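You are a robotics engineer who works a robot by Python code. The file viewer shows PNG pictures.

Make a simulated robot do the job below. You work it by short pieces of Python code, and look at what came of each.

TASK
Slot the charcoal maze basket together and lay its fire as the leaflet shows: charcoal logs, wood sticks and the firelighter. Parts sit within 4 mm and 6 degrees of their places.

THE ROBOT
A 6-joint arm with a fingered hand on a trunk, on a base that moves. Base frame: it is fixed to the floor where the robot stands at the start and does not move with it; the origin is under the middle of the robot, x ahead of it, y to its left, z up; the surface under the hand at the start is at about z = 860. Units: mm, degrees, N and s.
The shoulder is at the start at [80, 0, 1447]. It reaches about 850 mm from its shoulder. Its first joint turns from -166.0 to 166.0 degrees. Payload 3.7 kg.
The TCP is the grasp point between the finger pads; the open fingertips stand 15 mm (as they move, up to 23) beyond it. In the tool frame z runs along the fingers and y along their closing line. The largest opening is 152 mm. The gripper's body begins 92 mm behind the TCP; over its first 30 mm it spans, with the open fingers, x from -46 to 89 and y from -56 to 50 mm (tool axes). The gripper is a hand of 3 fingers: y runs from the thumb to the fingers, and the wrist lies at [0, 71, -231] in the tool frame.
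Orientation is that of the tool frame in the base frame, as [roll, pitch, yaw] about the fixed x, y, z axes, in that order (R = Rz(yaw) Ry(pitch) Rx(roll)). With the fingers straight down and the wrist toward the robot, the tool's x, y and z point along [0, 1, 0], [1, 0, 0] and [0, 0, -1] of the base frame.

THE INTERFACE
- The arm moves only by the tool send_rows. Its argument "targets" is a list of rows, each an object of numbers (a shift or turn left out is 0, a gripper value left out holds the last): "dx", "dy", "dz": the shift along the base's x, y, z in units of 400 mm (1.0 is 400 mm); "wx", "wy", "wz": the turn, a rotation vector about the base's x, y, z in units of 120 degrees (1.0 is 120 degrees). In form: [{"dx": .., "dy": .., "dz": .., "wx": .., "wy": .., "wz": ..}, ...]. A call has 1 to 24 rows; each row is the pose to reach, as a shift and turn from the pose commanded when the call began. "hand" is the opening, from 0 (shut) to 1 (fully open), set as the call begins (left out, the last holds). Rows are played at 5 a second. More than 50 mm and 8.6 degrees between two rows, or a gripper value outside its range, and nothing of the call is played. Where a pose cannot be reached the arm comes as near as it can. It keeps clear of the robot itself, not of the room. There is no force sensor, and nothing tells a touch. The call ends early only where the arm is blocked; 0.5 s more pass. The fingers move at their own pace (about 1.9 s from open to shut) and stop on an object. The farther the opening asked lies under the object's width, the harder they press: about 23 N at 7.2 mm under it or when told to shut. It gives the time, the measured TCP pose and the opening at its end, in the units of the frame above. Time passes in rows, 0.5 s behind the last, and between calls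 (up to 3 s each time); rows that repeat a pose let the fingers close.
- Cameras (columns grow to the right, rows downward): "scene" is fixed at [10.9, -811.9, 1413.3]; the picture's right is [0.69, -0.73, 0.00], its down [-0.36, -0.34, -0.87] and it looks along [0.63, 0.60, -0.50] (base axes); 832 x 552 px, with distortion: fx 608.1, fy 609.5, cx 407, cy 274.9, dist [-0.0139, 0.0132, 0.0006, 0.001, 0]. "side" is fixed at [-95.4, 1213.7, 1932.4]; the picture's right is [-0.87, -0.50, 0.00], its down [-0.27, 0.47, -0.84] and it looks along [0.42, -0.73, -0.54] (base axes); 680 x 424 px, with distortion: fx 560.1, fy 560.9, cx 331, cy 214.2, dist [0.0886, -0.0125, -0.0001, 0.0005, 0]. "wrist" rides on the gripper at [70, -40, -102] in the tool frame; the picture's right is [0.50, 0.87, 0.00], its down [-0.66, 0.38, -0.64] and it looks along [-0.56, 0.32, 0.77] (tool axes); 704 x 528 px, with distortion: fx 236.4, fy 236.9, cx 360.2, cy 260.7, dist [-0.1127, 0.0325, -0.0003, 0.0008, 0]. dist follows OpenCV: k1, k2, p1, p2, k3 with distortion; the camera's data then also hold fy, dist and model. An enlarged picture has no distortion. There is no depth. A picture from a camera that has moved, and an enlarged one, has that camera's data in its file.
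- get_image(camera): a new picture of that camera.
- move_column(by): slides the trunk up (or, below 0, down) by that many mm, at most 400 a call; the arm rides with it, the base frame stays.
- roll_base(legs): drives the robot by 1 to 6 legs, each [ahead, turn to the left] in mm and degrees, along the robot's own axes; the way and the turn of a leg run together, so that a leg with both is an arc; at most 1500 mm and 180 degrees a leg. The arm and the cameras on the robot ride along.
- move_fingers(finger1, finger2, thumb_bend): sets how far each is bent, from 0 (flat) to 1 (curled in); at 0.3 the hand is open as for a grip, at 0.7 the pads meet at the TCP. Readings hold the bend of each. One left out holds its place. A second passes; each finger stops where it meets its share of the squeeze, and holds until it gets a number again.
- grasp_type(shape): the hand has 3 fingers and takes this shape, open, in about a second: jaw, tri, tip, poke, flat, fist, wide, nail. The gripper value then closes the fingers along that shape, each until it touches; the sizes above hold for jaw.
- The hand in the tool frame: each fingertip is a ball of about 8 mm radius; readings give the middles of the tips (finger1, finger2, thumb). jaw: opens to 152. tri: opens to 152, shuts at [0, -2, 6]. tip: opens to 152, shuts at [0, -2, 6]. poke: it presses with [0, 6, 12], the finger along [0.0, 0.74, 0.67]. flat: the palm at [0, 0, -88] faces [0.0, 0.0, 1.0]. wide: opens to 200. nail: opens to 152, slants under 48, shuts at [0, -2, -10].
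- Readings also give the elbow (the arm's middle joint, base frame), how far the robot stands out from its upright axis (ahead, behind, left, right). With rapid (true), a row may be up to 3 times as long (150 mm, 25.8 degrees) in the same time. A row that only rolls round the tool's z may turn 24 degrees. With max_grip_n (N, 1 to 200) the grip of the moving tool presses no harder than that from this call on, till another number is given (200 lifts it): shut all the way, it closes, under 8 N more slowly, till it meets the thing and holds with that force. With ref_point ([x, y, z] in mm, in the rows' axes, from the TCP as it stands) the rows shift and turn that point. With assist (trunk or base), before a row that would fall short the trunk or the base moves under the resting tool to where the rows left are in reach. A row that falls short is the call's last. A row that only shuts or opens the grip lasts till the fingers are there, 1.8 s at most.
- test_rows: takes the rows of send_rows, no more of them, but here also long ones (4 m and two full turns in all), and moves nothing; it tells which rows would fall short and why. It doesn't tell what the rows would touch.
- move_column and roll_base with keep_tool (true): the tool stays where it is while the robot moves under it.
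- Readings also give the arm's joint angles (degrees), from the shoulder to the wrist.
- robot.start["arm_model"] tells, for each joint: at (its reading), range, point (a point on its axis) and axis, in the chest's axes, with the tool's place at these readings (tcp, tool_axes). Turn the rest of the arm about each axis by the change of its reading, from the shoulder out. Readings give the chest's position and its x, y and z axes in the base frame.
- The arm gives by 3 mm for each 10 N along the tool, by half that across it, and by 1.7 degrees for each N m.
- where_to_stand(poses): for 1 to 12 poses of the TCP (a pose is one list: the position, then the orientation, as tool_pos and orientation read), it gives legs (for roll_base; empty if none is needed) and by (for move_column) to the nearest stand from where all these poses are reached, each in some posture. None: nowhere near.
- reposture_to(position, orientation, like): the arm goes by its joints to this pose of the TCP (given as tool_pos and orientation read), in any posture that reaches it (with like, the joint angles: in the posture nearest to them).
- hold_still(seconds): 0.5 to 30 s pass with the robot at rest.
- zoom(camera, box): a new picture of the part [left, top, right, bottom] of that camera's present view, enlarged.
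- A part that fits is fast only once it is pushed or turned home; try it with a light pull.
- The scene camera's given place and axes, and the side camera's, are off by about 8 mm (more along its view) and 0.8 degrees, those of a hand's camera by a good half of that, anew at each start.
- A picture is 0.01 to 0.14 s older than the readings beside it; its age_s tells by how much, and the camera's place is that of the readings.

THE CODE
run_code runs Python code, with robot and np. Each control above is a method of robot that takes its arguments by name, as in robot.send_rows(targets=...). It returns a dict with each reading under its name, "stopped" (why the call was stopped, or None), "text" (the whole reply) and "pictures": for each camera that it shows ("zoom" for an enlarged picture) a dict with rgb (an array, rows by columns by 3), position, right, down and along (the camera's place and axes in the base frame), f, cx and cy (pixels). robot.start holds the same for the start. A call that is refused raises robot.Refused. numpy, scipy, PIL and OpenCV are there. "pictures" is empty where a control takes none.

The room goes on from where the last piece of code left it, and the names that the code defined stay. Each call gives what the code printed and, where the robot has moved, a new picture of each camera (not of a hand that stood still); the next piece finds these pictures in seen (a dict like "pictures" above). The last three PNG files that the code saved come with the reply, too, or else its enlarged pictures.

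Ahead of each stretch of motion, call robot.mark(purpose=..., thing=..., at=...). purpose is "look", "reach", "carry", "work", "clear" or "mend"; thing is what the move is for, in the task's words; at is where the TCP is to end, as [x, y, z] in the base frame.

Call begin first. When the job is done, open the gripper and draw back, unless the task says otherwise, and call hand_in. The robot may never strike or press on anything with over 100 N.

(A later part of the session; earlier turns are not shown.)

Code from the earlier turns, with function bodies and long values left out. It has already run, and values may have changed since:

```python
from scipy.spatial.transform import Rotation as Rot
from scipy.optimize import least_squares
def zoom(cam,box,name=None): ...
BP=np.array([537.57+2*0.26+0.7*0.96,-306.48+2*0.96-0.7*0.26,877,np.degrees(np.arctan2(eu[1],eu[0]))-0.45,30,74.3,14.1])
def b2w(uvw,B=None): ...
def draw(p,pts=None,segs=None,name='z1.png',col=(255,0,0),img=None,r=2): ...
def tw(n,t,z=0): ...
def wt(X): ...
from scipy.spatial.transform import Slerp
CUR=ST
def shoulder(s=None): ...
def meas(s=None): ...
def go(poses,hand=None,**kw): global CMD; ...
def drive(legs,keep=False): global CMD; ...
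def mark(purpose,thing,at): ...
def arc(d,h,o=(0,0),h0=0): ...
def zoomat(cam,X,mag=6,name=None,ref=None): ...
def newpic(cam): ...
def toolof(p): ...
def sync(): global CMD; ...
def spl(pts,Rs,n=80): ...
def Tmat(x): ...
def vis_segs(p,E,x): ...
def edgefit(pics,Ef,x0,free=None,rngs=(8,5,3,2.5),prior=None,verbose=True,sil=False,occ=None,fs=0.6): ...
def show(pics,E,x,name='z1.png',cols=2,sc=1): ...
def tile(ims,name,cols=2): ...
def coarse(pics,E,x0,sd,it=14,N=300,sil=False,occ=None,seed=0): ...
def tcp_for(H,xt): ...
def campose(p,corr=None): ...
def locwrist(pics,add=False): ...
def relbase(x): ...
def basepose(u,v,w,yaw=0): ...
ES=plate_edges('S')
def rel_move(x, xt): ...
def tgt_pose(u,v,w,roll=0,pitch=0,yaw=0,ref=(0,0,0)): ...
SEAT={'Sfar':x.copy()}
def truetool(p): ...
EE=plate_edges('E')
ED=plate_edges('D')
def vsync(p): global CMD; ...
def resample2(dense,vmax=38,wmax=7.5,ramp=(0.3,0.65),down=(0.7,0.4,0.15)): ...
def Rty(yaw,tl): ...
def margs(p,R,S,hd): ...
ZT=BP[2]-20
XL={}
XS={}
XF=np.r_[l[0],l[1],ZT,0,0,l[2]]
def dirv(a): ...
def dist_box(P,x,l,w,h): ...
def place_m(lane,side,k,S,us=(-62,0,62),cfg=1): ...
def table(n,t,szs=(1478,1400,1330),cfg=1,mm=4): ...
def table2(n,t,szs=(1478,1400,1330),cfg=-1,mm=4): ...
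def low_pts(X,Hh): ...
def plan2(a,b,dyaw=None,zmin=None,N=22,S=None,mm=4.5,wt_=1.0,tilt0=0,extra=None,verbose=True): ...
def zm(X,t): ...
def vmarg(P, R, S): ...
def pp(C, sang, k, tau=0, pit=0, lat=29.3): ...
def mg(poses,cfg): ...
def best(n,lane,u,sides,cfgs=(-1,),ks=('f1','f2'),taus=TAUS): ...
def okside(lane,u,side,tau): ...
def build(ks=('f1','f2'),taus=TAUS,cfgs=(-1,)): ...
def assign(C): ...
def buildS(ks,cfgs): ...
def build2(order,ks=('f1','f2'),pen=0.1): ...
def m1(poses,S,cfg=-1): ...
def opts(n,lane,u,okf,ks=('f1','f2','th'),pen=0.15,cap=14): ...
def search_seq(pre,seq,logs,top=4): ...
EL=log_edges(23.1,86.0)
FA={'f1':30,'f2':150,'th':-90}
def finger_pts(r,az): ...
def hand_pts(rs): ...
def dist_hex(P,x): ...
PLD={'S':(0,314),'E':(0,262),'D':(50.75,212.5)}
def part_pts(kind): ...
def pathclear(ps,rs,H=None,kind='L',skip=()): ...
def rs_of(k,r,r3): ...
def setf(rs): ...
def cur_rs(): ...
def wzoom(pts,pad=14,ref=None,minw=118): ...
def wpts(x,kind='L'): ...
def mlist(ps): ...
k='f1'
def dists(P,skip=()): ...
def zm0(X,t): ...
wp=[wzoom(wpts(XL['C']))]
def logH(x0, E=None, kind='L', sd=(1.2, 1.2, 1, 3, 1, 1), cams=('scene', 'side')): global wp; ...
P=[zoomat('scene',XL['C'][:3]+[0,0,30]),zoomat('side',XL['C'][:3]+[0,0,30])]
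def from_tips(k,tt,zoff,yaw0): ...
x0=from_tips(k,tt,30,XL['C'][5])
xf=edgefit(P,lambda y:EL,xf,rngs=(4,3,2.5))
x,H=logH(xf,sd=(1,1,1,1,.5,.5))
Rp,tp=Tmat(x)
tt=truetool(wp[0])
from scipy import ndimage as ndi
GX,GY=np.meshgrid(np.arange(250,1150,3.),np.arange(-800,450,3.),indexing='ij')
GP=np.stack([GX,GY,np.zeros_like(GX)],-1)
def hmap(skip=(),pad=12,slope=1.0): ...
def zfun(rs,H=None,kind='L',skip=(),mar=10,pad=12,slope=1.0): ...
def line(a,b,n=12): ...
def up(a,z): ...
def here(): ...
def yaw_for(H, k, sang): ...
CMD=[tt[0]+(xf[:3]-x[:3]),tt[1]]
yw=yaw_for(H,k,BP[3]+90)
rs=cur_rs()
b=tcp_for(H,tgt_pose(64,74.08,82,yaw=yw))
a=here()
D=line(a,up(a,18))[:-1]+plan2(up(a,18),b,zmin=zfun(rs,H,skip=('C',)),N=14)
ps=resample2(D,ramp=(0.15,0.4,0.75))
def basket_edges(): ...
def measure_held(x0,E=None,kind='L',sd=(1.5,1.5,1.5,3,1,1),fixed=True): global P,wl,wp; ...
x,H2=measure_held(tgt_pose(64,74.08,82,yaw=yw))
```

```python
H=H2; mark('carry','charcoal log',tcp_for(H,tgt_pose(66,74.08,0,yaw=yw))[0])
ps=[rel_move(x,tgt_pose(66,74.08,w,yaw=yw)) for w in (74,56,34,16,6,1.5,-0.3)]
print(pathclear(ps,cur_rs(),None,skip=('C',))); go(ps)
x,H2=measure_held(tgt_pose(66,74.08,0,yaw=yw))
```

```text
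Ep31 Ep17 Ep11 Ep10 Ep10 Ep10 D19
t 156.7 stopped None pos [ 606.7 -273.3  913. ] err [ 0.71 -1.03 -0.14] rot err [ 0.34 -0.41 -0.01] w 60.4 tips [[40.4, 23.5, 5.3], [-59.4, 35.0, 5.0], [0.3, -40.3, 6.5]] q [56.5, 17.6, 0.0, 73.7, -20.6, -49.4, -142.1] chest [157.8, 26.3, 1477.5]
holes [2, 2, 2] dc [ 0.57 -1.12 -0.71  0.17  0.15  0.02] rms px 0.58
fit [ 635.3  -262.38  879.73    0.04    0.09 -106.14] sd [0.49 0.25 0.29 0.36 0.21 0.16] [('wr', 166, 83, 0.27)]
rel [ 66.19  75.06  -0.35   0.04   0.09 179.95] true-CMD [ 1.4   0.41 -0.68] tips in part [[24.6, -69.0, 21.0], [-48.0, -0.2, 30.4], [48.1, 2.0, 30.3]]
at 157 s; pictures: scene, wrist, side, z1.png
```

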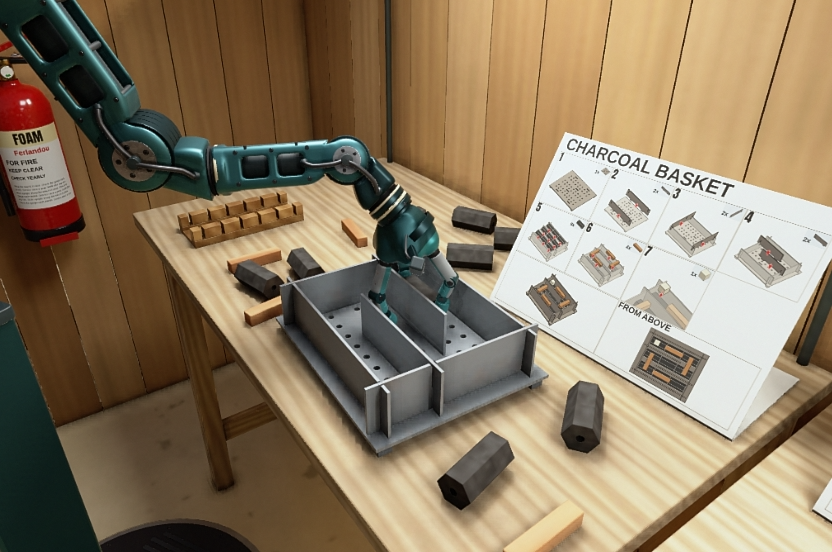

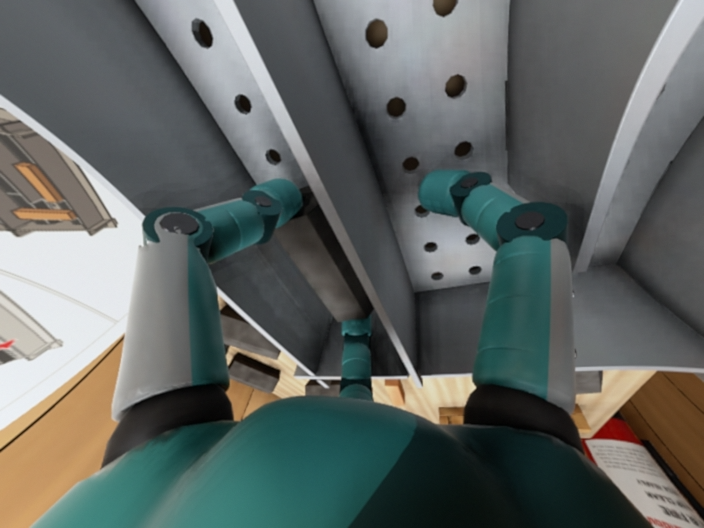

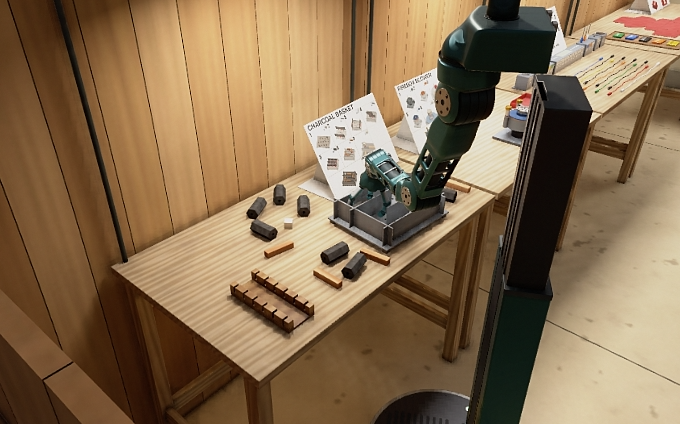

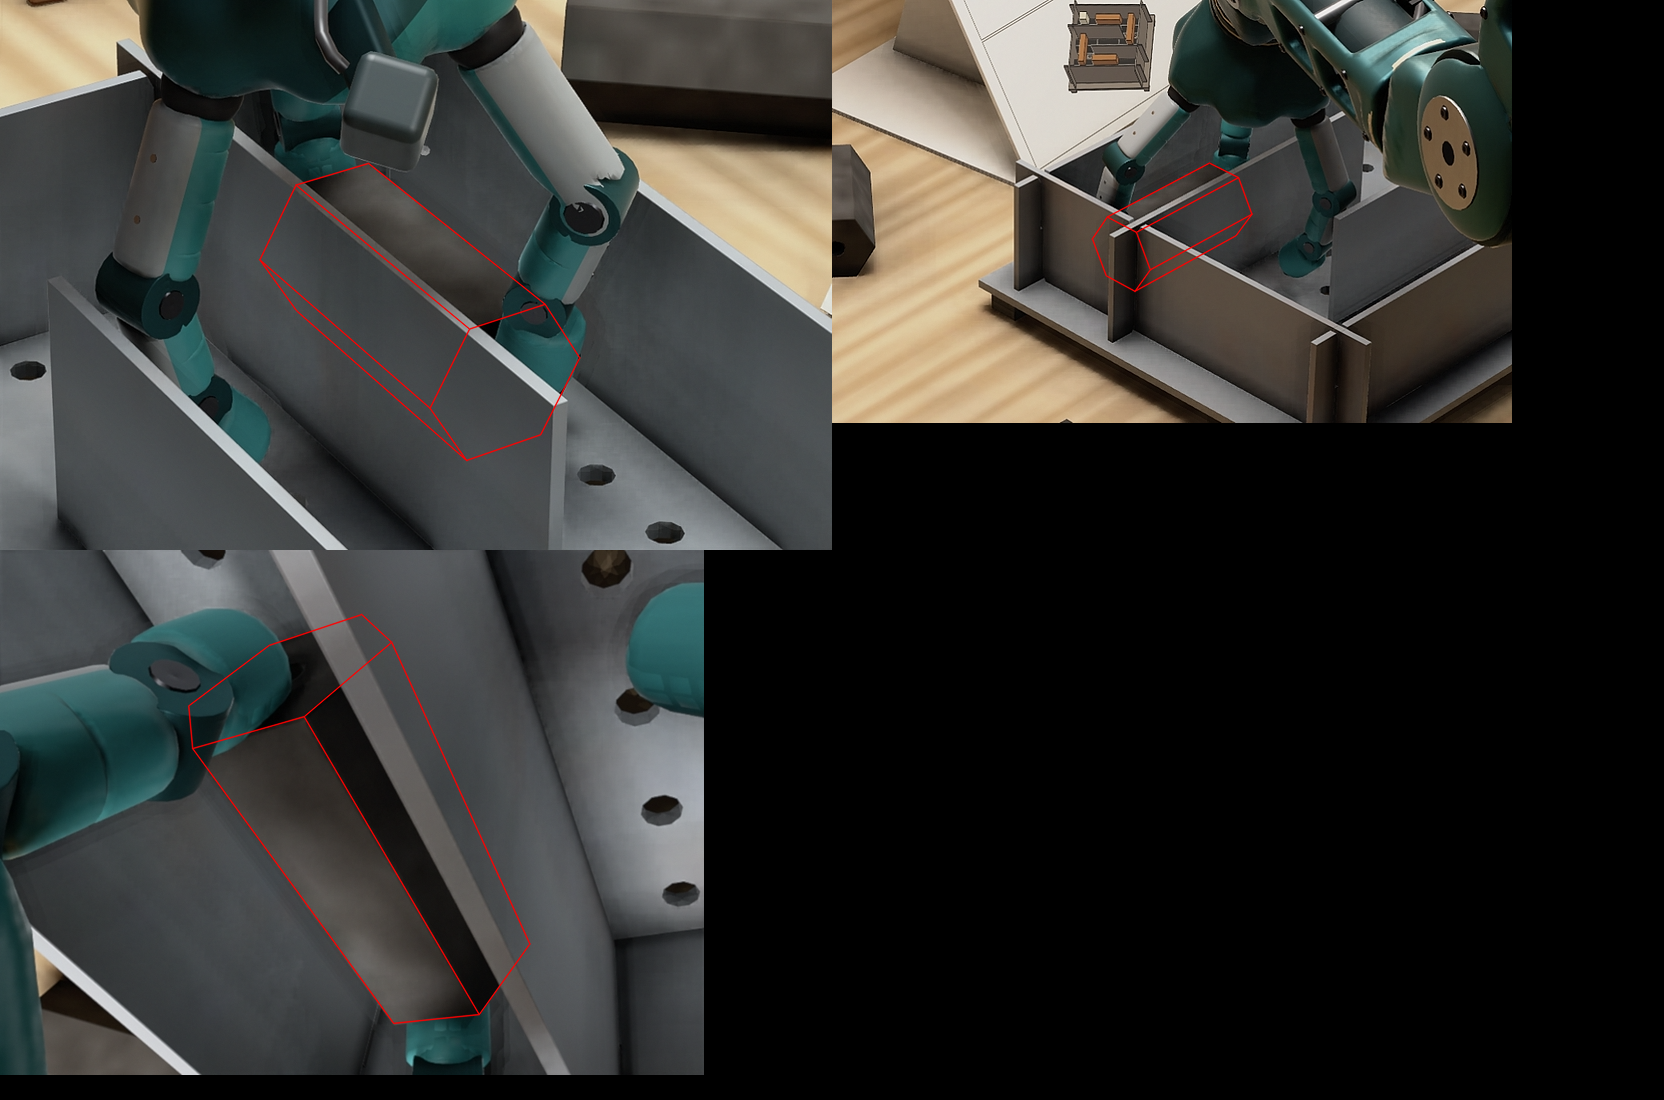

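```python
XC=x.copy()
def bestopt(n,lane,us,okf,S,ks=('f1','f2'),taus=range(-14,23,3),zp=32,zl=32,pen=0.12,cap=14,top=1):
    c=[]
    for k_ in ks:
        for sg in (90,-90):
            for side in (-1,1):
                for tau_ in taus:
                    if not okf(side,tau_): continue
                    a=m1([pp(XL[n][:3]+[0,0,zp+z],XL[n][5]+sg,k_,tau_) for z in (0,40)],S)
                    if a<-3: continue
                    b_=m1([pp(b2w([u,74.08*lane,z]),BP[3]-90*side,k_,tau_) for u in us for z in (zl,112)],S)
                    c.append((round(min(a,b_,cap)-pen*abs(tau_),1),k_,sg,side,tau_,int(a),int(b_)))
    c.sort(reverse=True); return c[:top] if c else [(-9,)]
slots2=[(1,(-64,-14),lambda s,t:True),(1,(0,),lambda s,t:True),(0,(66,),lambda s,t:s==-1 or t>=17),(0,(-64,-14),lambda s,t:s==-1 or t>=17),(0,(0,),lambda s,t:s==-1 or t>=5)]
for n_,t_ in ((20,-40),(0,-40),(0,-10),(-20,-30),(30,0)):
    S=tw(n_,t_,1477); O=[[bestopt(n,*s,S)[0] for s in slots2] for n in 'BDEFG']; C=np.array([[o[0] for o in r] for r in O]); m,a=assign(C)
    print((n_,t_),m,[('BDEFG'[r_],O[r_][c]) for c,r_ in sorted(a.items())]); print(C.tolist())
```

```text
(20, -40) 8.0 [('E', (8.7, 'f1', 90, -1, -11, 10, 9)), ('F', (10.2, 'f1', 90, -1, -5, 10, 12)), ('G', (8.0, 'f1', 90, -1, 13, 10, 9)), ('D', (8.5, 'f2', 90, 1, 19, 32, 10)), ('B', (9.6, 'f1', -90, -1, 10, 12, 10))]
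[[13.9, 13.9, 7.2, 8.2, 9.6], [6.9, 5.4, -0.3, 8.5, 7.2], [8.7, 7.6, -0.7, 1.6, 0.7], [10.2, 10.2, 3.4, 4.6, 4.7], [9.1, 9.1, 8.0, 8.5, 8.9]]
(0, -40) 4.2 [('F', (6.0, 'f1', 90, -1, -11, 7, 12)), ('E', (4.2, 'f1', 90, -1, -14, 5, 10)), ('G', (9.2, 'f1', 90, -1, 10, 10, 11)), ('D', (9.6, 'f2', 90, 1, 22, 26, 12)), ('B', (11.0, 'f1', -90, -1, 7, 11, 11))]
[[13.9, 13.9, 8.8, 8.3, 11.0], [6.3, 4.8, -1.5, 9.6, 8.0], [4.2, 4.2, -2.0, 0.7, -0.7], [6.0, 6.0, 1.6, 3.4, 3.4], [9.3, 9.3, 9.2, 9.6, 9.3]]
(0, -10) 3.9 [('E', (7.2, 'f1', 90, -1, -14, 8, 12)), ('F', (3.9, 'f1', 90, -1, -8, 4, 16)), ('B', (7.1, 'f1', -90, -1, 4, 7, 8)), ('D', (11.4, 'f2', 90, 1, 22, 30, 14)), ('G', (11.0, 'f2', -90, 1, 22, 38, 13))]
[[13.2, 13.8, 7.1, 3.4, 10.5], [9.1, 7.8, 3.1, 11.4, 11.0], [7.2, 7.2, -0.4, -0.4, 2.8], [3.9, 3.9, 1.4, 1.4, 3.9], [9.1, 7.8, 5.0, 11.4, 11.0]]
(-20, -30) -2.3 [('B', (13.8, 'f1', -90, -1, -2, 15, 18)), ('E', (-2.3, 'f1', 90, -1, -14, 0, 14)), ('G', (8.3, 'f1', 90, -1, 10, 9, 12)), ('D', (9.1, 'f2', 90, 1, 22, 20, 11)), ('F', (-1.4, 'f1', 90, -1, -14, 0, 2))]
[[13.8, 13.8, 8.8, 9.7, 11.6], [6.9, 5.5, -0.9, 9.1, 7.6], [-2.3, -2.3, -2.8, -2.3, -2.3], [-1.4, -1.4, -2.1, -1.4, -1.4], [8.7, 8.6, 8.3, 9.1, 8.6]]
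(30, 0) 5.2 [('F', (7.0, 'f1', 90, -1, 4, 7, 7)), ('E', (12.2, 'f1', 90, -1, -5, 12, 14)), ('B', (5.2, 'f1', -90, -1, 7, 7, 6)), ('D', (11.7, 'f2', 90, 1, 19, 41, 15)), ('G', (11.7, 'f2', -90, 1, 19, 34, 14))]
[[8.0, 13.9, 5.2, 2.8, 8.5], [11.0, 9.7, 4.5, 11.7, 11.7], [7.8, 12.2, 1.7, -3.0, 6.0], [7.0, 7.0, 4.9, 1.5, 7.0], [11.0, 9.7, 4.5, 11.7, 11.7]]
at 157 s; pictures: none, as the robot has not moved
```

```python
vsync(wp[0]); c=here()
Mw=(tw(365,-45,992),Rty(220-12,[0,0]))
D=line(c,up(c,50))[:-1]+spl([c[0]+[0,0,50],c[0]+[0,0,72]+(Mw[0]-c[0])*[.12,.12,0],c[0]*[.5,.5,0]+Mw[0]*[.5,.5,0]+[0,0,994],Mw[0]],[Slerp([0,1],Rot.from_matrix(np.array([c[1],Mw[1]])))(t).as_matrix() for t in (0,.12,.5,1)])
ps=resample2(D,ramp=(0.2,0.55)); rs={'f1':47,'f2':75,'th':54}; XL['C']=XC.copy()
pc=pathclear(ps,rs); print(pc,mlist(ps)); assert '-' not in pc
mark('clear','charcoal log',Mw[0]); setf({'f2':75,'th':54}); go(ps)
def fit_placed(names_,wrist=True,side=True):
    global wl
    ims=[]
    if wrist:
        ref=newpic('wrist'); wl=[zoom('wrist',b) for b in ([60,0,360,225],[350,0,650,225],[230,150,480,338])]; locwrist(wl)
    for n in names_:
        x0=XL[n]; Pq=[zoomat('scene',x0[:3]+[0,0,40])]+([zoomat('side',x0[:3]+[0,0,40])] if side else [])
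        if wrist:
            w=wzoom(wpts(x0),ref=ref); w['dc']=wl[0].get('dc',np.zeros(6)); Pq.append(w)
        x=edgefit(Pq,lambda y:EL,x0,free=[0,1,5],rngs=(8,5,3,2.5),occ=occl); XL[n]=x; print(n,relbase(x)); ims+=[draw(p,None,vis_segs(p,EL,x),name=None) for p in Pq]
    tile(ims,'z1.png',cols=3 if wrist and side else 2)
def occl(p,W,skip=()):
    o,_=campose(p); out=np.zeros(len(W),bool)
    for k_,xx in SEAT.items():
        c_,l=PLD[k_[0]]; R,t=Tmat(xx); A=(o-t)@R; B=(W-t)@R
        for y in (-2,2):
            s=(y-A[1])/(B[:,1]-A[1]); Q=A+s[:,None]*(B-A); out|=(s>0)&(s<1)&(abs(Q[:,0]-c_)<l/2+1.5)&(Q[:,2]<72)&(Q[:,2]>-1)
    if 'fingertips' in CUR:
        tp,Rt=toolof(p) if p['cam']=='wrist' else meas(); Ph,Rr=hand_pts(cur_rs()); Ph=Ph@Rt.T+tp; d=W-o; L=np.linalg.norm(d,axis=1); d=d/L[:,None]
        for q,r in list(zip(Ph,Rr))[:-2]:
            s=d@(q-o); out|=(s>0)&(s<L)&(np.linalg.norm((q-o)-s[:,None]*d,axis=1)<r+3.5)
    return out
XL['C'][2]=BP[2]; XL['C'][3:5]=0
fit_placed(['C'])
```

```text
C4 Ep5 Ep12 D021 D028 Ep35 Ep29 Ep28 Ep28 [29, 27, 25, 26, 29, 32, 28, 23, 21]
t 157.8 stopped None pos [ 607.1 -273.2  912. ] err [-0.29 -1.35 -0.46] rot err [ 0.17 -0.06  0.02] w 74.4 tips [[40.4, 23.5, 5.3], [-66.7, 38.9, 6.4], [0.3, -55.4, 6.0]] q [56.5, 17.6, 0.0, 73.6, -20.6, -49.4, -142.1] chest [157.9, 26.1, 1477.5]
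[0.5, 0.34, 0.43] [46.7, 77.2, 55.4]
t 160.1 stopped None pos [ 730.7 -203.2  991. ] err [-1.38 -1.59 -1.  ] rot err [0.35 0.41 0.2 ] w 74.2 tips [[40.4, 23.5, 5.3], [-66.7, 38.9, 6.4], [0.3, -55.4, 6.0]] q [40.7, 38.1, 0.0, 58.0, -26.2, -65.9, -136.5] chest [157.9, 26.1, 1477.5]
holes [2] dc [ 0.55 -0.2  -0.17  0.06  0.09 -0.02] rms px 0.07
fit [ 635.52 -263.28  880.08    0.      0.   -105.69] sd [0.08 0.13 0.13] [('sc', 161, 27, 0.77), ('si', 86, 13, 0.19), ('wr', 68, 55, 0.35)]
C [  65.4    75.52    0.      0.      0.   -179.6 ]
at 160 s; pictures: scene, wrist, side
```

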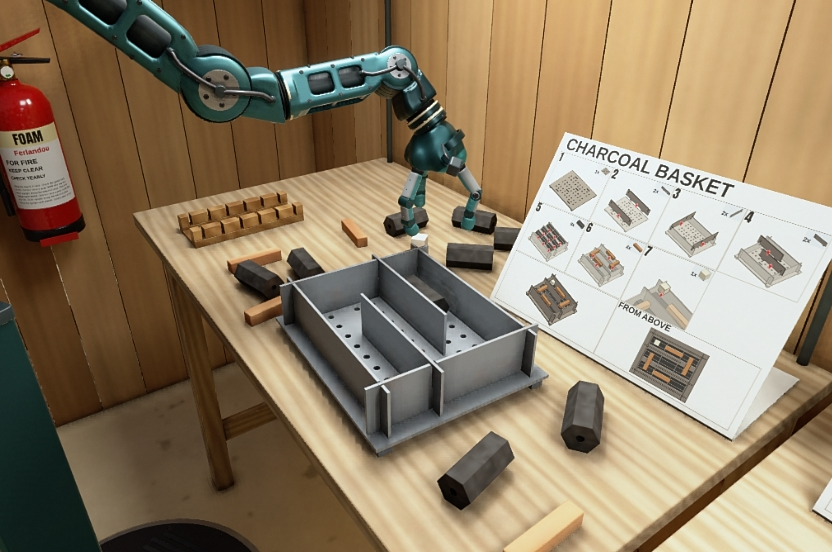

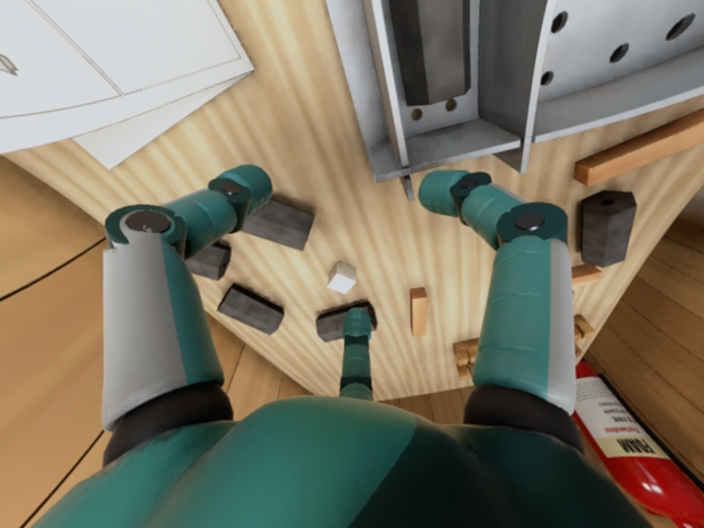

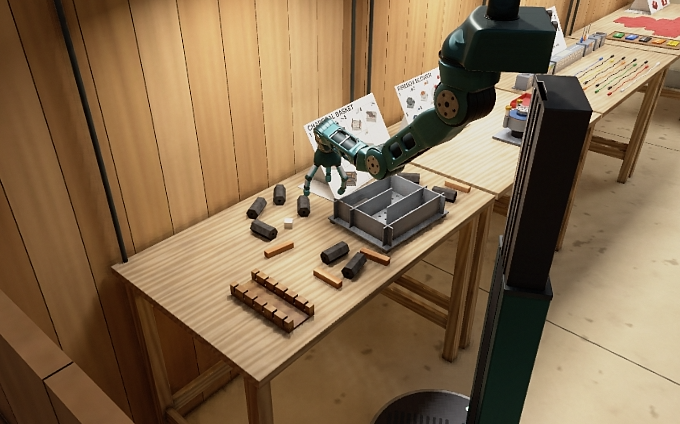

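```python
S,hd=shoulder(); o0=(S-80*dirv(hd))[:2]; hT=-12-12; oT=(tw(25,-35,0)-80*dirv(hT))[:2]
def f(v):
    o,h=arc(45,v[0],o0,hd); o,h=arc(v[1],hT-hd-v[0],o[:2],h); return o[:2]-oT
v=least_squares(f,[-55,170]).x; legs=[[45,v[0]],[v[1],hT-hd-v[0]]]; print(legs)
tr=[];o,h=o0,hd
for d,a_ in legs:
    for s in np.linspace(0.2,1,5):
        o2,h2=arc(d*s,a_*s,o[:2],h); Sx=o2+80*dirv(h2)+[0,0,S[2]]; tr.append((wt(Sx).round().tolist(),int(margs(CMD[0],CMD[1],Sx,h2)[0].min())))
    o,h=o2,h2
print(tr)
assert min(t[1] for t in tr)>4
mark('reach','charcoal log',XL['E'][:3]+[0,0,60]); drive(legs,keep=True)
```

```text
[[45, np.float64(-70.46231895899182)], [np.float64(167.32093686538286), np.float64(28.300955721016948)]]
[([-159.0, 84.0], 29), ([-147.0, 66.0], 36), ([-140.0, 46.0], 38), ([-138.0, 24.0], 38), ([-141.0, 3.0], 37), ([-110.0, -11.0], 33), ([-77.0, -22.0], 29), ([-43.0, -30.0], 26), ([-9.0, -34.0], 24), ([25.0, -35.0], 22)]
t 174.9 stopped None pos [ 730.1 -205.8  990.9] err [-1.98 -4.19 -1.1 ] rot err [0.22 0.23 0.2 ] w 74.2 tips [[40.4, 23.5, 5.3], [-66.7, 38.9, 6.4], [0.3, -55.4, 6.0]] q [-17.5, 1.4, 0.0, 115.3, -32.3, -91.9, -131.7] chest [333.8, -87.8, 1477.4]
[333.6, -84.4, -22.6] shoulder (n,t) [ 30.41 -31.12]
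at 175 s; pictures: scene, wrist, side
```

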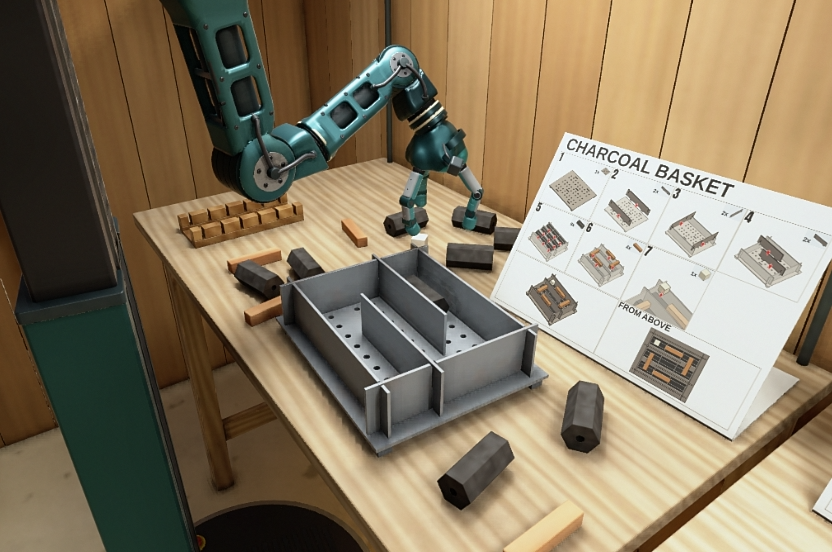

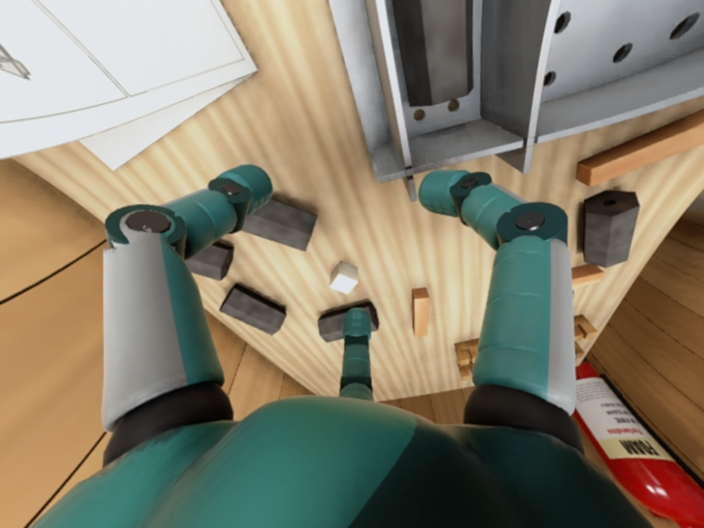

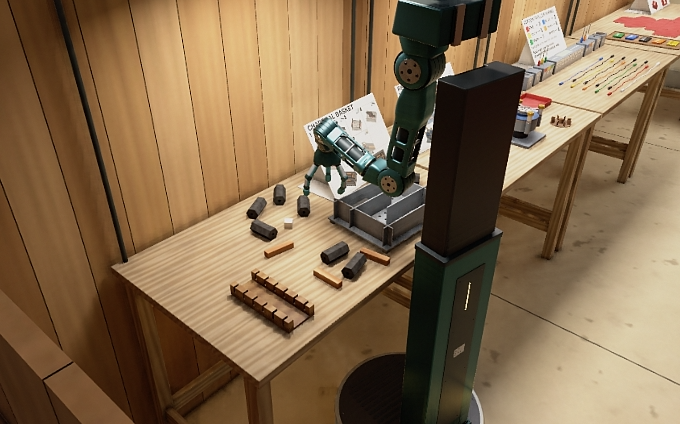

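```python
S_=shoulder()[0]; sync()
O=[[bestopt(n,*s,S_,taus=range(-14,23,2))[0] for s in slots2] for n in 'BDEFG']; C=np.array([[o[0] for o in r] for r in O]); m,a=assign(C)
print(m,[('BDEFG'[r_],O[r_][c]) for c,r_ in sorted(a.items())]); print(C.tolist())
def plan_reach(n,k,sg,tau,zp=32,lift=0,hz=28,rs0=None,N=14):
    g=pp(XL[n][:3]+[0,0,zp],XL[n][5]+sg,k,tau); hov=up(g,hz); a=here(); rs=rs_of(k,64.5,64.5); pre=[]
    if lift: pre=line(a,up(a,lift))[:-1]; a=up(a,lift)
    D=pre+plan2(a,hov,zmin=zfun(rs,mar=12),N=N); ps=resample2(D); print(len(ps),mlist(ps+[g])); print(pathclear(ps+[g],rs)); return g,ps
g,ps=plan_reach('E','f1',90,-8)
```

```text
7.2 [('E', (10.1, 'f1', 90, -1, -8, 12, 11)), ('F', (10.7, 'f1', 90, -1, 0, 10, 14)), ('G', (7.2, 'f1', 90, -1, 14, 8, 9)), ('D', (9.5, 'f2', 90, 1, 18, 36, 11)), ('B', (8.8, 'f1', -90, -1, 10, 12, 9))]
[[12.5, 14.0, 6.8, 9.1, 8.8], [8.3, 6.8, 2.2, 9.5, 7.9], [10.1, 10.0, 0.4, 0.6, 3.4], [10.7, 10.7, 3.6, 1.6, 6.0], [8.3, 7.6, 7.2, 9.5, 7.9]]
plan dyaw 15 max tilt 8.0 min margin 21.2 len 239 nfev 7 cost 1.2
10 [24, 25, 28, 32, 37, 42, 36, 27, 23, 21, 12]
Ep24 Sf19 Sf22 Ep46 G42 G28 F24 E20 E17 E17 E6
at 175 s; pictures: none, as the robot has not moved
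```

```python
def locate(n,E=None,kind='L',X=None):
    global wp
    E=E or EL; X=XL[n] if X is None else X
    wp=[wzoom(wpts(X,kind),pad=18)]
    x=coarse(wp,E,X,(2,2,1.5,.3,.3,1),it=10,N=200); x=edgefit(wp,lambda y:E,x,rngs=(4,3,2.5),prior=lambda y:(y-X)[3:5]/0.1)
    tt=truetool(wp[0]); print('seen-known',x-X,'true-CMD',tt[0]-(x-X)[:3]-CMD[0]); show(wp,E,x,'z2.png',cols=1); return x,tt
def pinch(k,rc=55.5,r3=45,deep=13):
    rs=rs_of(k,rc-deep,r3)
    if k!='th': rs['th']=rc
    setf(rs)
def grasp_log(n,k,sg,tau,zp=32):
    global CMD
    x,tt=locate(n); d=(x-XL[n])[:3]; assert np.abs(d).max()<7 and abs(x[5]-XL[n][5])<4
    CMD=[tt[0]-d,tt[1]]; XL[n][5]=x[5]
    g=pp(XL[n][:3]+[0,0,zp],XL[n][5]+sg,k,tau,lat=28.6); mark('reach','charcoal log',g[0]); go([up(g,z) for z in (18,7,1.5,0)]); pinch(k)
    tt=truetool(newpic('wrist')); x0=from_tips(k,tt,zp,XL[n][5]); x,H=logH(x0,sd=(1,1,1,1.5,.7,.7)); tt=truetool(wp[0]); Rp,tp=Tmat(x)
    print('tips in log',(((np.array(CUR['fingertips'])@tt[1].T+tt[0])-tp)@Rp).round(1).tolist(),'moved',x-XL[n]); show(wp,EL,x,'z1.png',cols=1); return x,H
mark('reach','charcoal log',g[0]); go(ps,hand=(64.5-8)/76)
k='f1'; x,H=grasp_log('E',k,90,-8)
```

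```text
t 177.3 stopped None pos [ 944.6 -119.4  922.5] err [2.44 1.5  0.55] rot err [ 0.07  0.1  -0.08] w 110.5 tips [[55.5, 32.8, 6.0], [-55.5, 32.1, 6.1], [-0.2, -65.2, 6.6]] q [-27.8, 30.1, 0.0, 56.0, -35.7, -56.9, -113.6] chest [333.5, -87.7, 1477.4]
fit [ 972.26 -113.4   860.91    0.01    0.05  103.53] sd [0.08 0.07 0.11 0.1  0.1  0.07] [('wr', 158, 139, 0.09)]
seen-known [1.07 0.55 0.82 0.01 0.05 0.07] true-CMD [2.3  2.77 1.06]
t 178.6 stopped None pos [ 942.  -123.9  894.1] err [-0.84 -3.13  0.05] rot err [ 0.14  0.03 -0.16] w 110.5 tips [[55.5, 32.8, 6.0], [-55.5, 32.1, 6.1], [-0.2, -65.2, 6.6]] q [-27.2, 31.5, 0.0, 47.2, -38.7, -50.7, -108.5] chest [333.4, -87.7, 1477.4]
t 179.7 stopped None pos [ 941.9 -123.8  893.7] err [-0.94 -3.03 -0.35] rot err [ 0.21  0.09 -0.15] w 79.2 tips [[40.6, 24.3, 6.2], [-44.8, 25.0, 5.6], [0.8, -60.7, 5.7]] q [-27.2, 31.5, 0.0, 47.2, -38.6, -50.6, -108.6] chest [333.5, -87.6, 1477.4]
[0.49, 0.48, 0.44] [47.3, 51.3, 60.7]
fit [ 971.15 -120.93  860.76    0.17    0.21  107.5 ] sd [0.16 0.23 0.16 0.19 0.2  0.19] [('wr', 147, 120, 0.12)]
tips in log [[11.2, 73.0, 21.8], [49.0, -2.8, 33.1], [-48.0, 1.0, 32.9]] moved [-0.04 -6.98  0.68  0.17  0.21  3.97]
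at 180 s; pictures: scene, wrist, side, z2.png, z1.png
```

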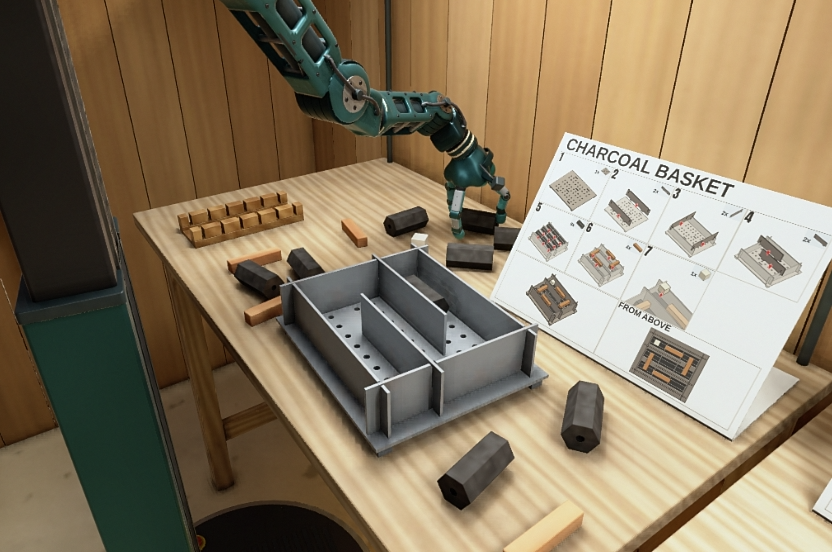

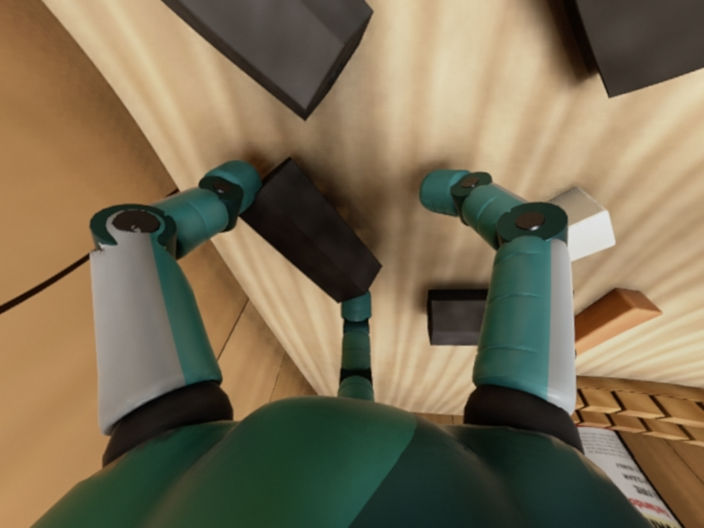

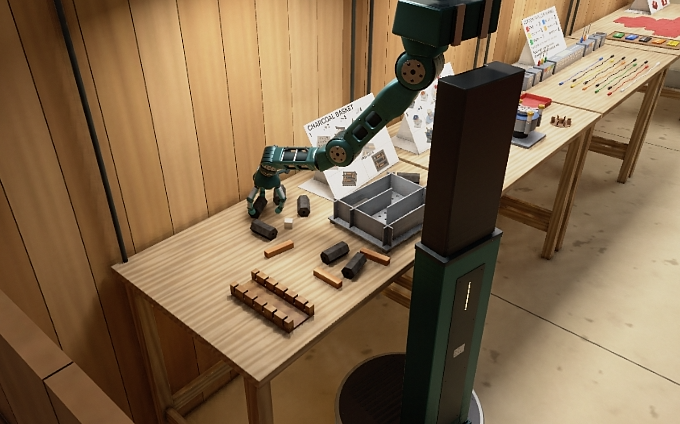

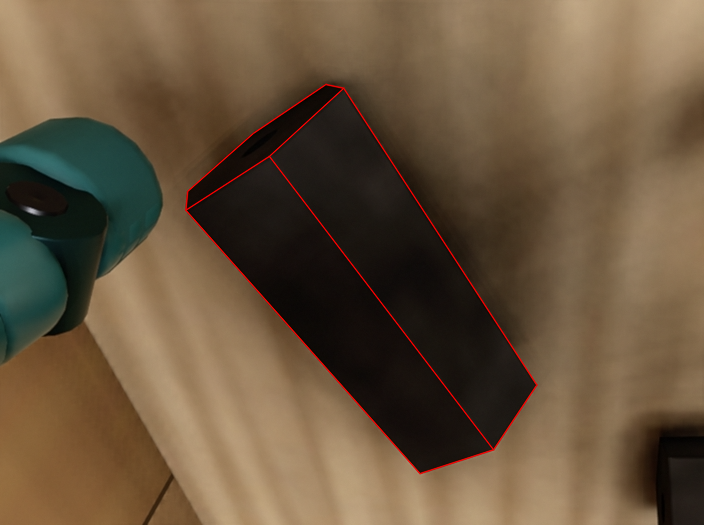

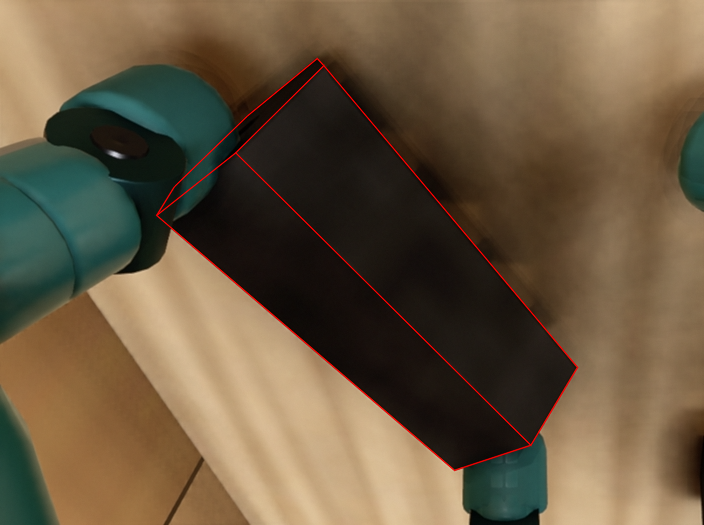

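```python
def plan_carry(n,H,k,side,u,v,w=82,kind='L',sang=None,N=14,lift=18):
    yw=yaw_for(H,k,BP[3]-90*side if sang is None else sang); rs=cur_rs(); b=tcp_for(H,tgt_pose(u,v,w,yaw=yw)); a=here()
    D=line(a,up(a,lift))[:-1]+plan2(up(a,lift),b,zmin=zfun(rs,H,kind,skip=(n,)),N=N); ps=resample2(D,ramp=(0.15,0.4,0.75))
    pc=pathclear(ps,rs,H,kind,skip=(n,)); ml=mlist(ps); print(yw,len(ps),ml); print(pc); return yw,b,ps,('-' not in pc and min(ml)>=2)
yw,b,ps,ok=plan_carry('E',H,k,-1,-47,74.08)
print(pathclear([up(b,-z) for z in range(0,83,10)],cur_rs(),None,skip=('E',)),mlist([up(b,-82),tcp_for(H,tgt_pose(-13,74,2,yaw=yw))]))
assert ok
mark('carry','charcoal log',b[0]); go(ps)
x,H=measure_held(tgt_pose(-47,74.08,82,yaw=yw))
```

```text
plan dyaw -34 max tilt 8.2 min margin 16.4 len 469 nfev 8 cost 6.2
0 17 [14, 18, 29, 44, 39, 34, 29, 26, 25, 24, 23, 20, 18, 17, 17, 16, 16]
ta4 ta18 F15 F22 F42 F59 le56 le36 le30 le39 Ep46 Sf35 Sf26 Sf19 Sf18 Sf23 Sf25
D140 D134 D129 D124 D119 D115 D113 D110 D17 [14, 11]
t 183.6 stopped None pos [ 575.7 -358.9  996.9] err [-3.1  -2.34  0.19] rot err [-0.09 -0.16  0.16] w 79.4 tips [[40.6, 24.3, 6.2], [-44.8, 25.0, 5.6], [-0.1, -61.0, 4.5]] q [29.5, -13.6, 0.0, 129.5, -14.6, -73.8, -150.5] chest [333.3, -87.8, 1477.4]
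holes [5, 16, 6] dc [ 1.95 -0.08  0.76  0.04  0.03  0.06] rms px 0.14
fit [ 600.27 -372.85  961.85    0.72    0.25   74.32] sd [0.21 0.11 0.12 0.26 0.16 0.13] [('wr', 150, 134, 0.13)]
rel [-49.65  72.02  81.77   0.72   0.25   0.41] true-CMD [-2.18 -1.4  -0.06] tips in part [[12.2, 72.8, 20.9], [49.6, -3.0, 33.6], [-47.2, 0.5, 34.3]]
at 184 s; pictures: scene, wrist, side, z1.png
```

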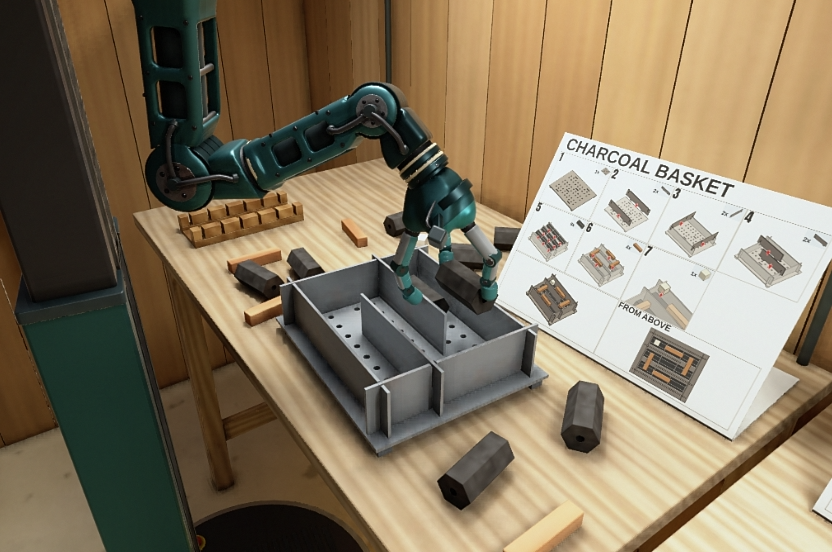

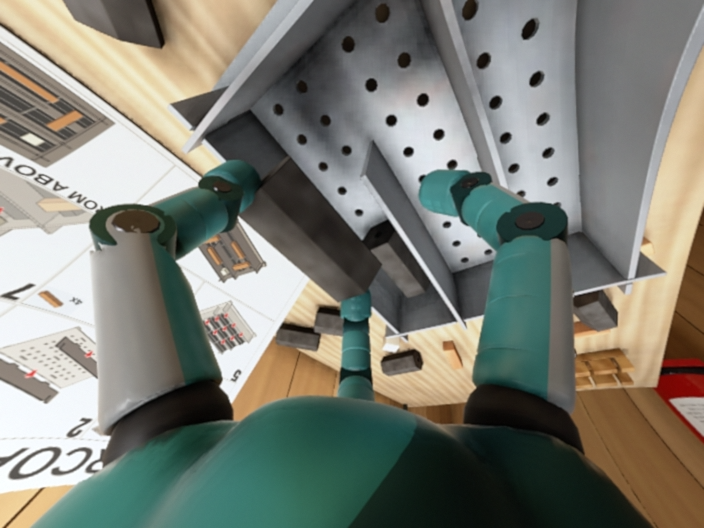

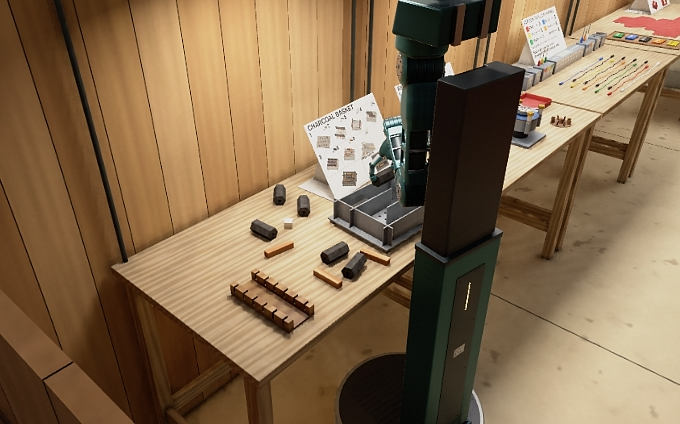

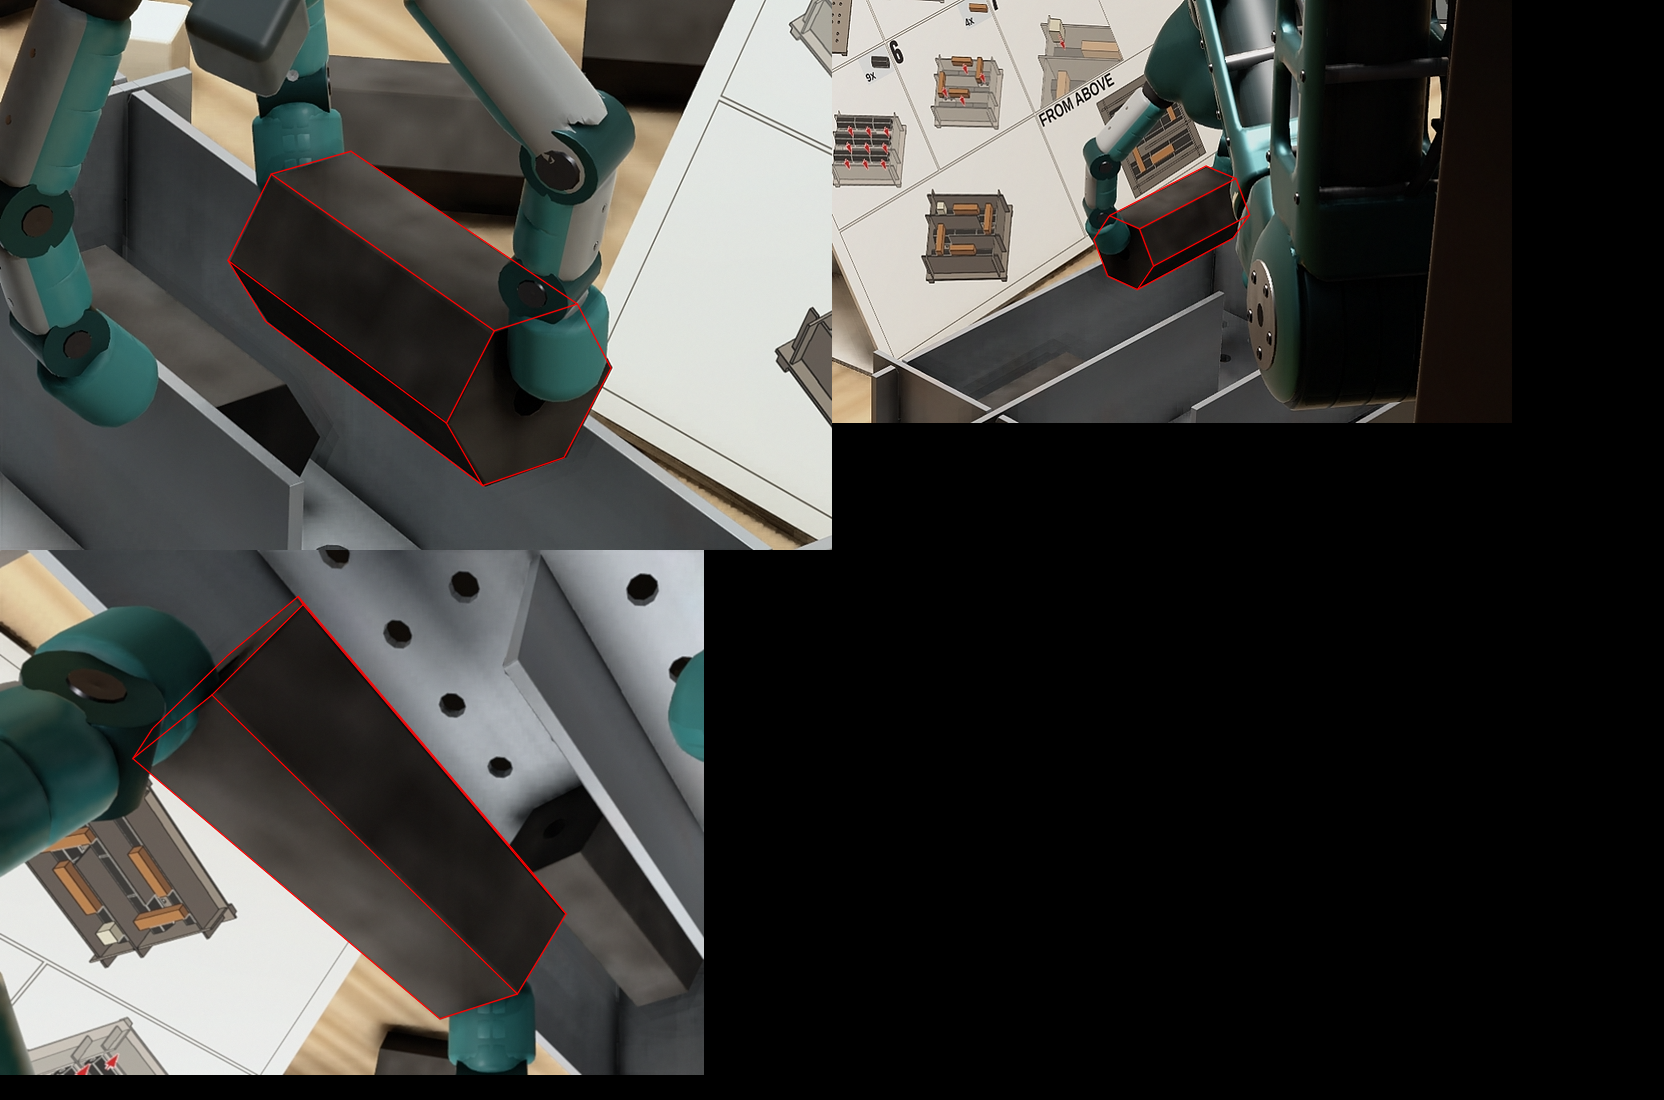

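```python
fit_placed(['C'],side=False)
way=[(-48,74),(-46,56),(-45,34),(-44,15),(-43,5),(-39,2.5),(-32,2.5),(-25,2.5),(-19,2.5),(-16,2.5)]
ps=[rel_move(x,tgt_pose(u,72.6,w,yaw=yw)) for u,w in way]
print(pathclear(ps,cur_rs(),None,skip=('E',)))
mark('work','charcoal log',ps[-1][0]); go(ps)
x,H=measure_held(tgt_pose(-16,72.6,2.5,yaw=yw),fixed=False)
XL['C']=basepose(87,75.3,0,180); fit_placed(['C'],side=False)
```

```text
holes [5, 16, 6] dc [ 1.95 -0.08  0.77  0.04  0.03  0.06] rms px 0.14
fit [ 635.37 -263.11  880.08    0.      0.   -105.36] sd [0.05 0.06 0.1 ] [('sc', 161, 38, 0.36), ('wr', 154, 78, 0.36)]
C [  65.52   75.33    0.      0.      0.   -179.27]
D034 D126 D116 C7 C4 C0 C-7 C-8 C-8 C-8
t 185.9 stopped None pos [ 587.7 -325.8  916.9] err [-0.65 -1.54 -0.27] rot err [-0.15  0.08 -0.05] w 79.5 tips [[40.6, 24.3, 6.2], [-42.4, 25.3, 6.1], [-0.6, -61.7, 5.3]] q [21.0, -19.0, 0.0, 116.0, -23.4, -58.2, -134.5] chest [333.4, -88.0, 1477.4]
holes [5, 4, 2] dc [-0.12 -1.04  0.23  0.11 -0.03 -0.05] rms px 0.61
fit [ 611.73 -341.1   882.91   -1.05    0.14   73.89] sd [0.35 0.16 0.22 0.24 0.23 0.2 ] [('wr', 147, 89, 0.13)]
rel [-15.98  74.24   2.82  -1.05   0.14  -0.02] true-CMD [-0.95 -1.39  0.25] tips in part [[12.5, 72.8, 22.4], [49.0, -1.0, 32.6], [-47.5, -0.4, 33.7]]
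holes [5, 4, 2] dc [-0.12 -1.04  0.23  0.12 -0.03 -0.05] rms px 0.62
fit [ 640.65 -241.56  880.08    0.      0.    254.85] sd [0.12 0.18 0.29] [('sc', 155, 3, 0.54), ('wr', 161, 25, 0.1)]
C [  87.68   74.43    0.      0.      0.   -179.06]
at 186 s; pictures: scene, wrist, side, z1.png
```

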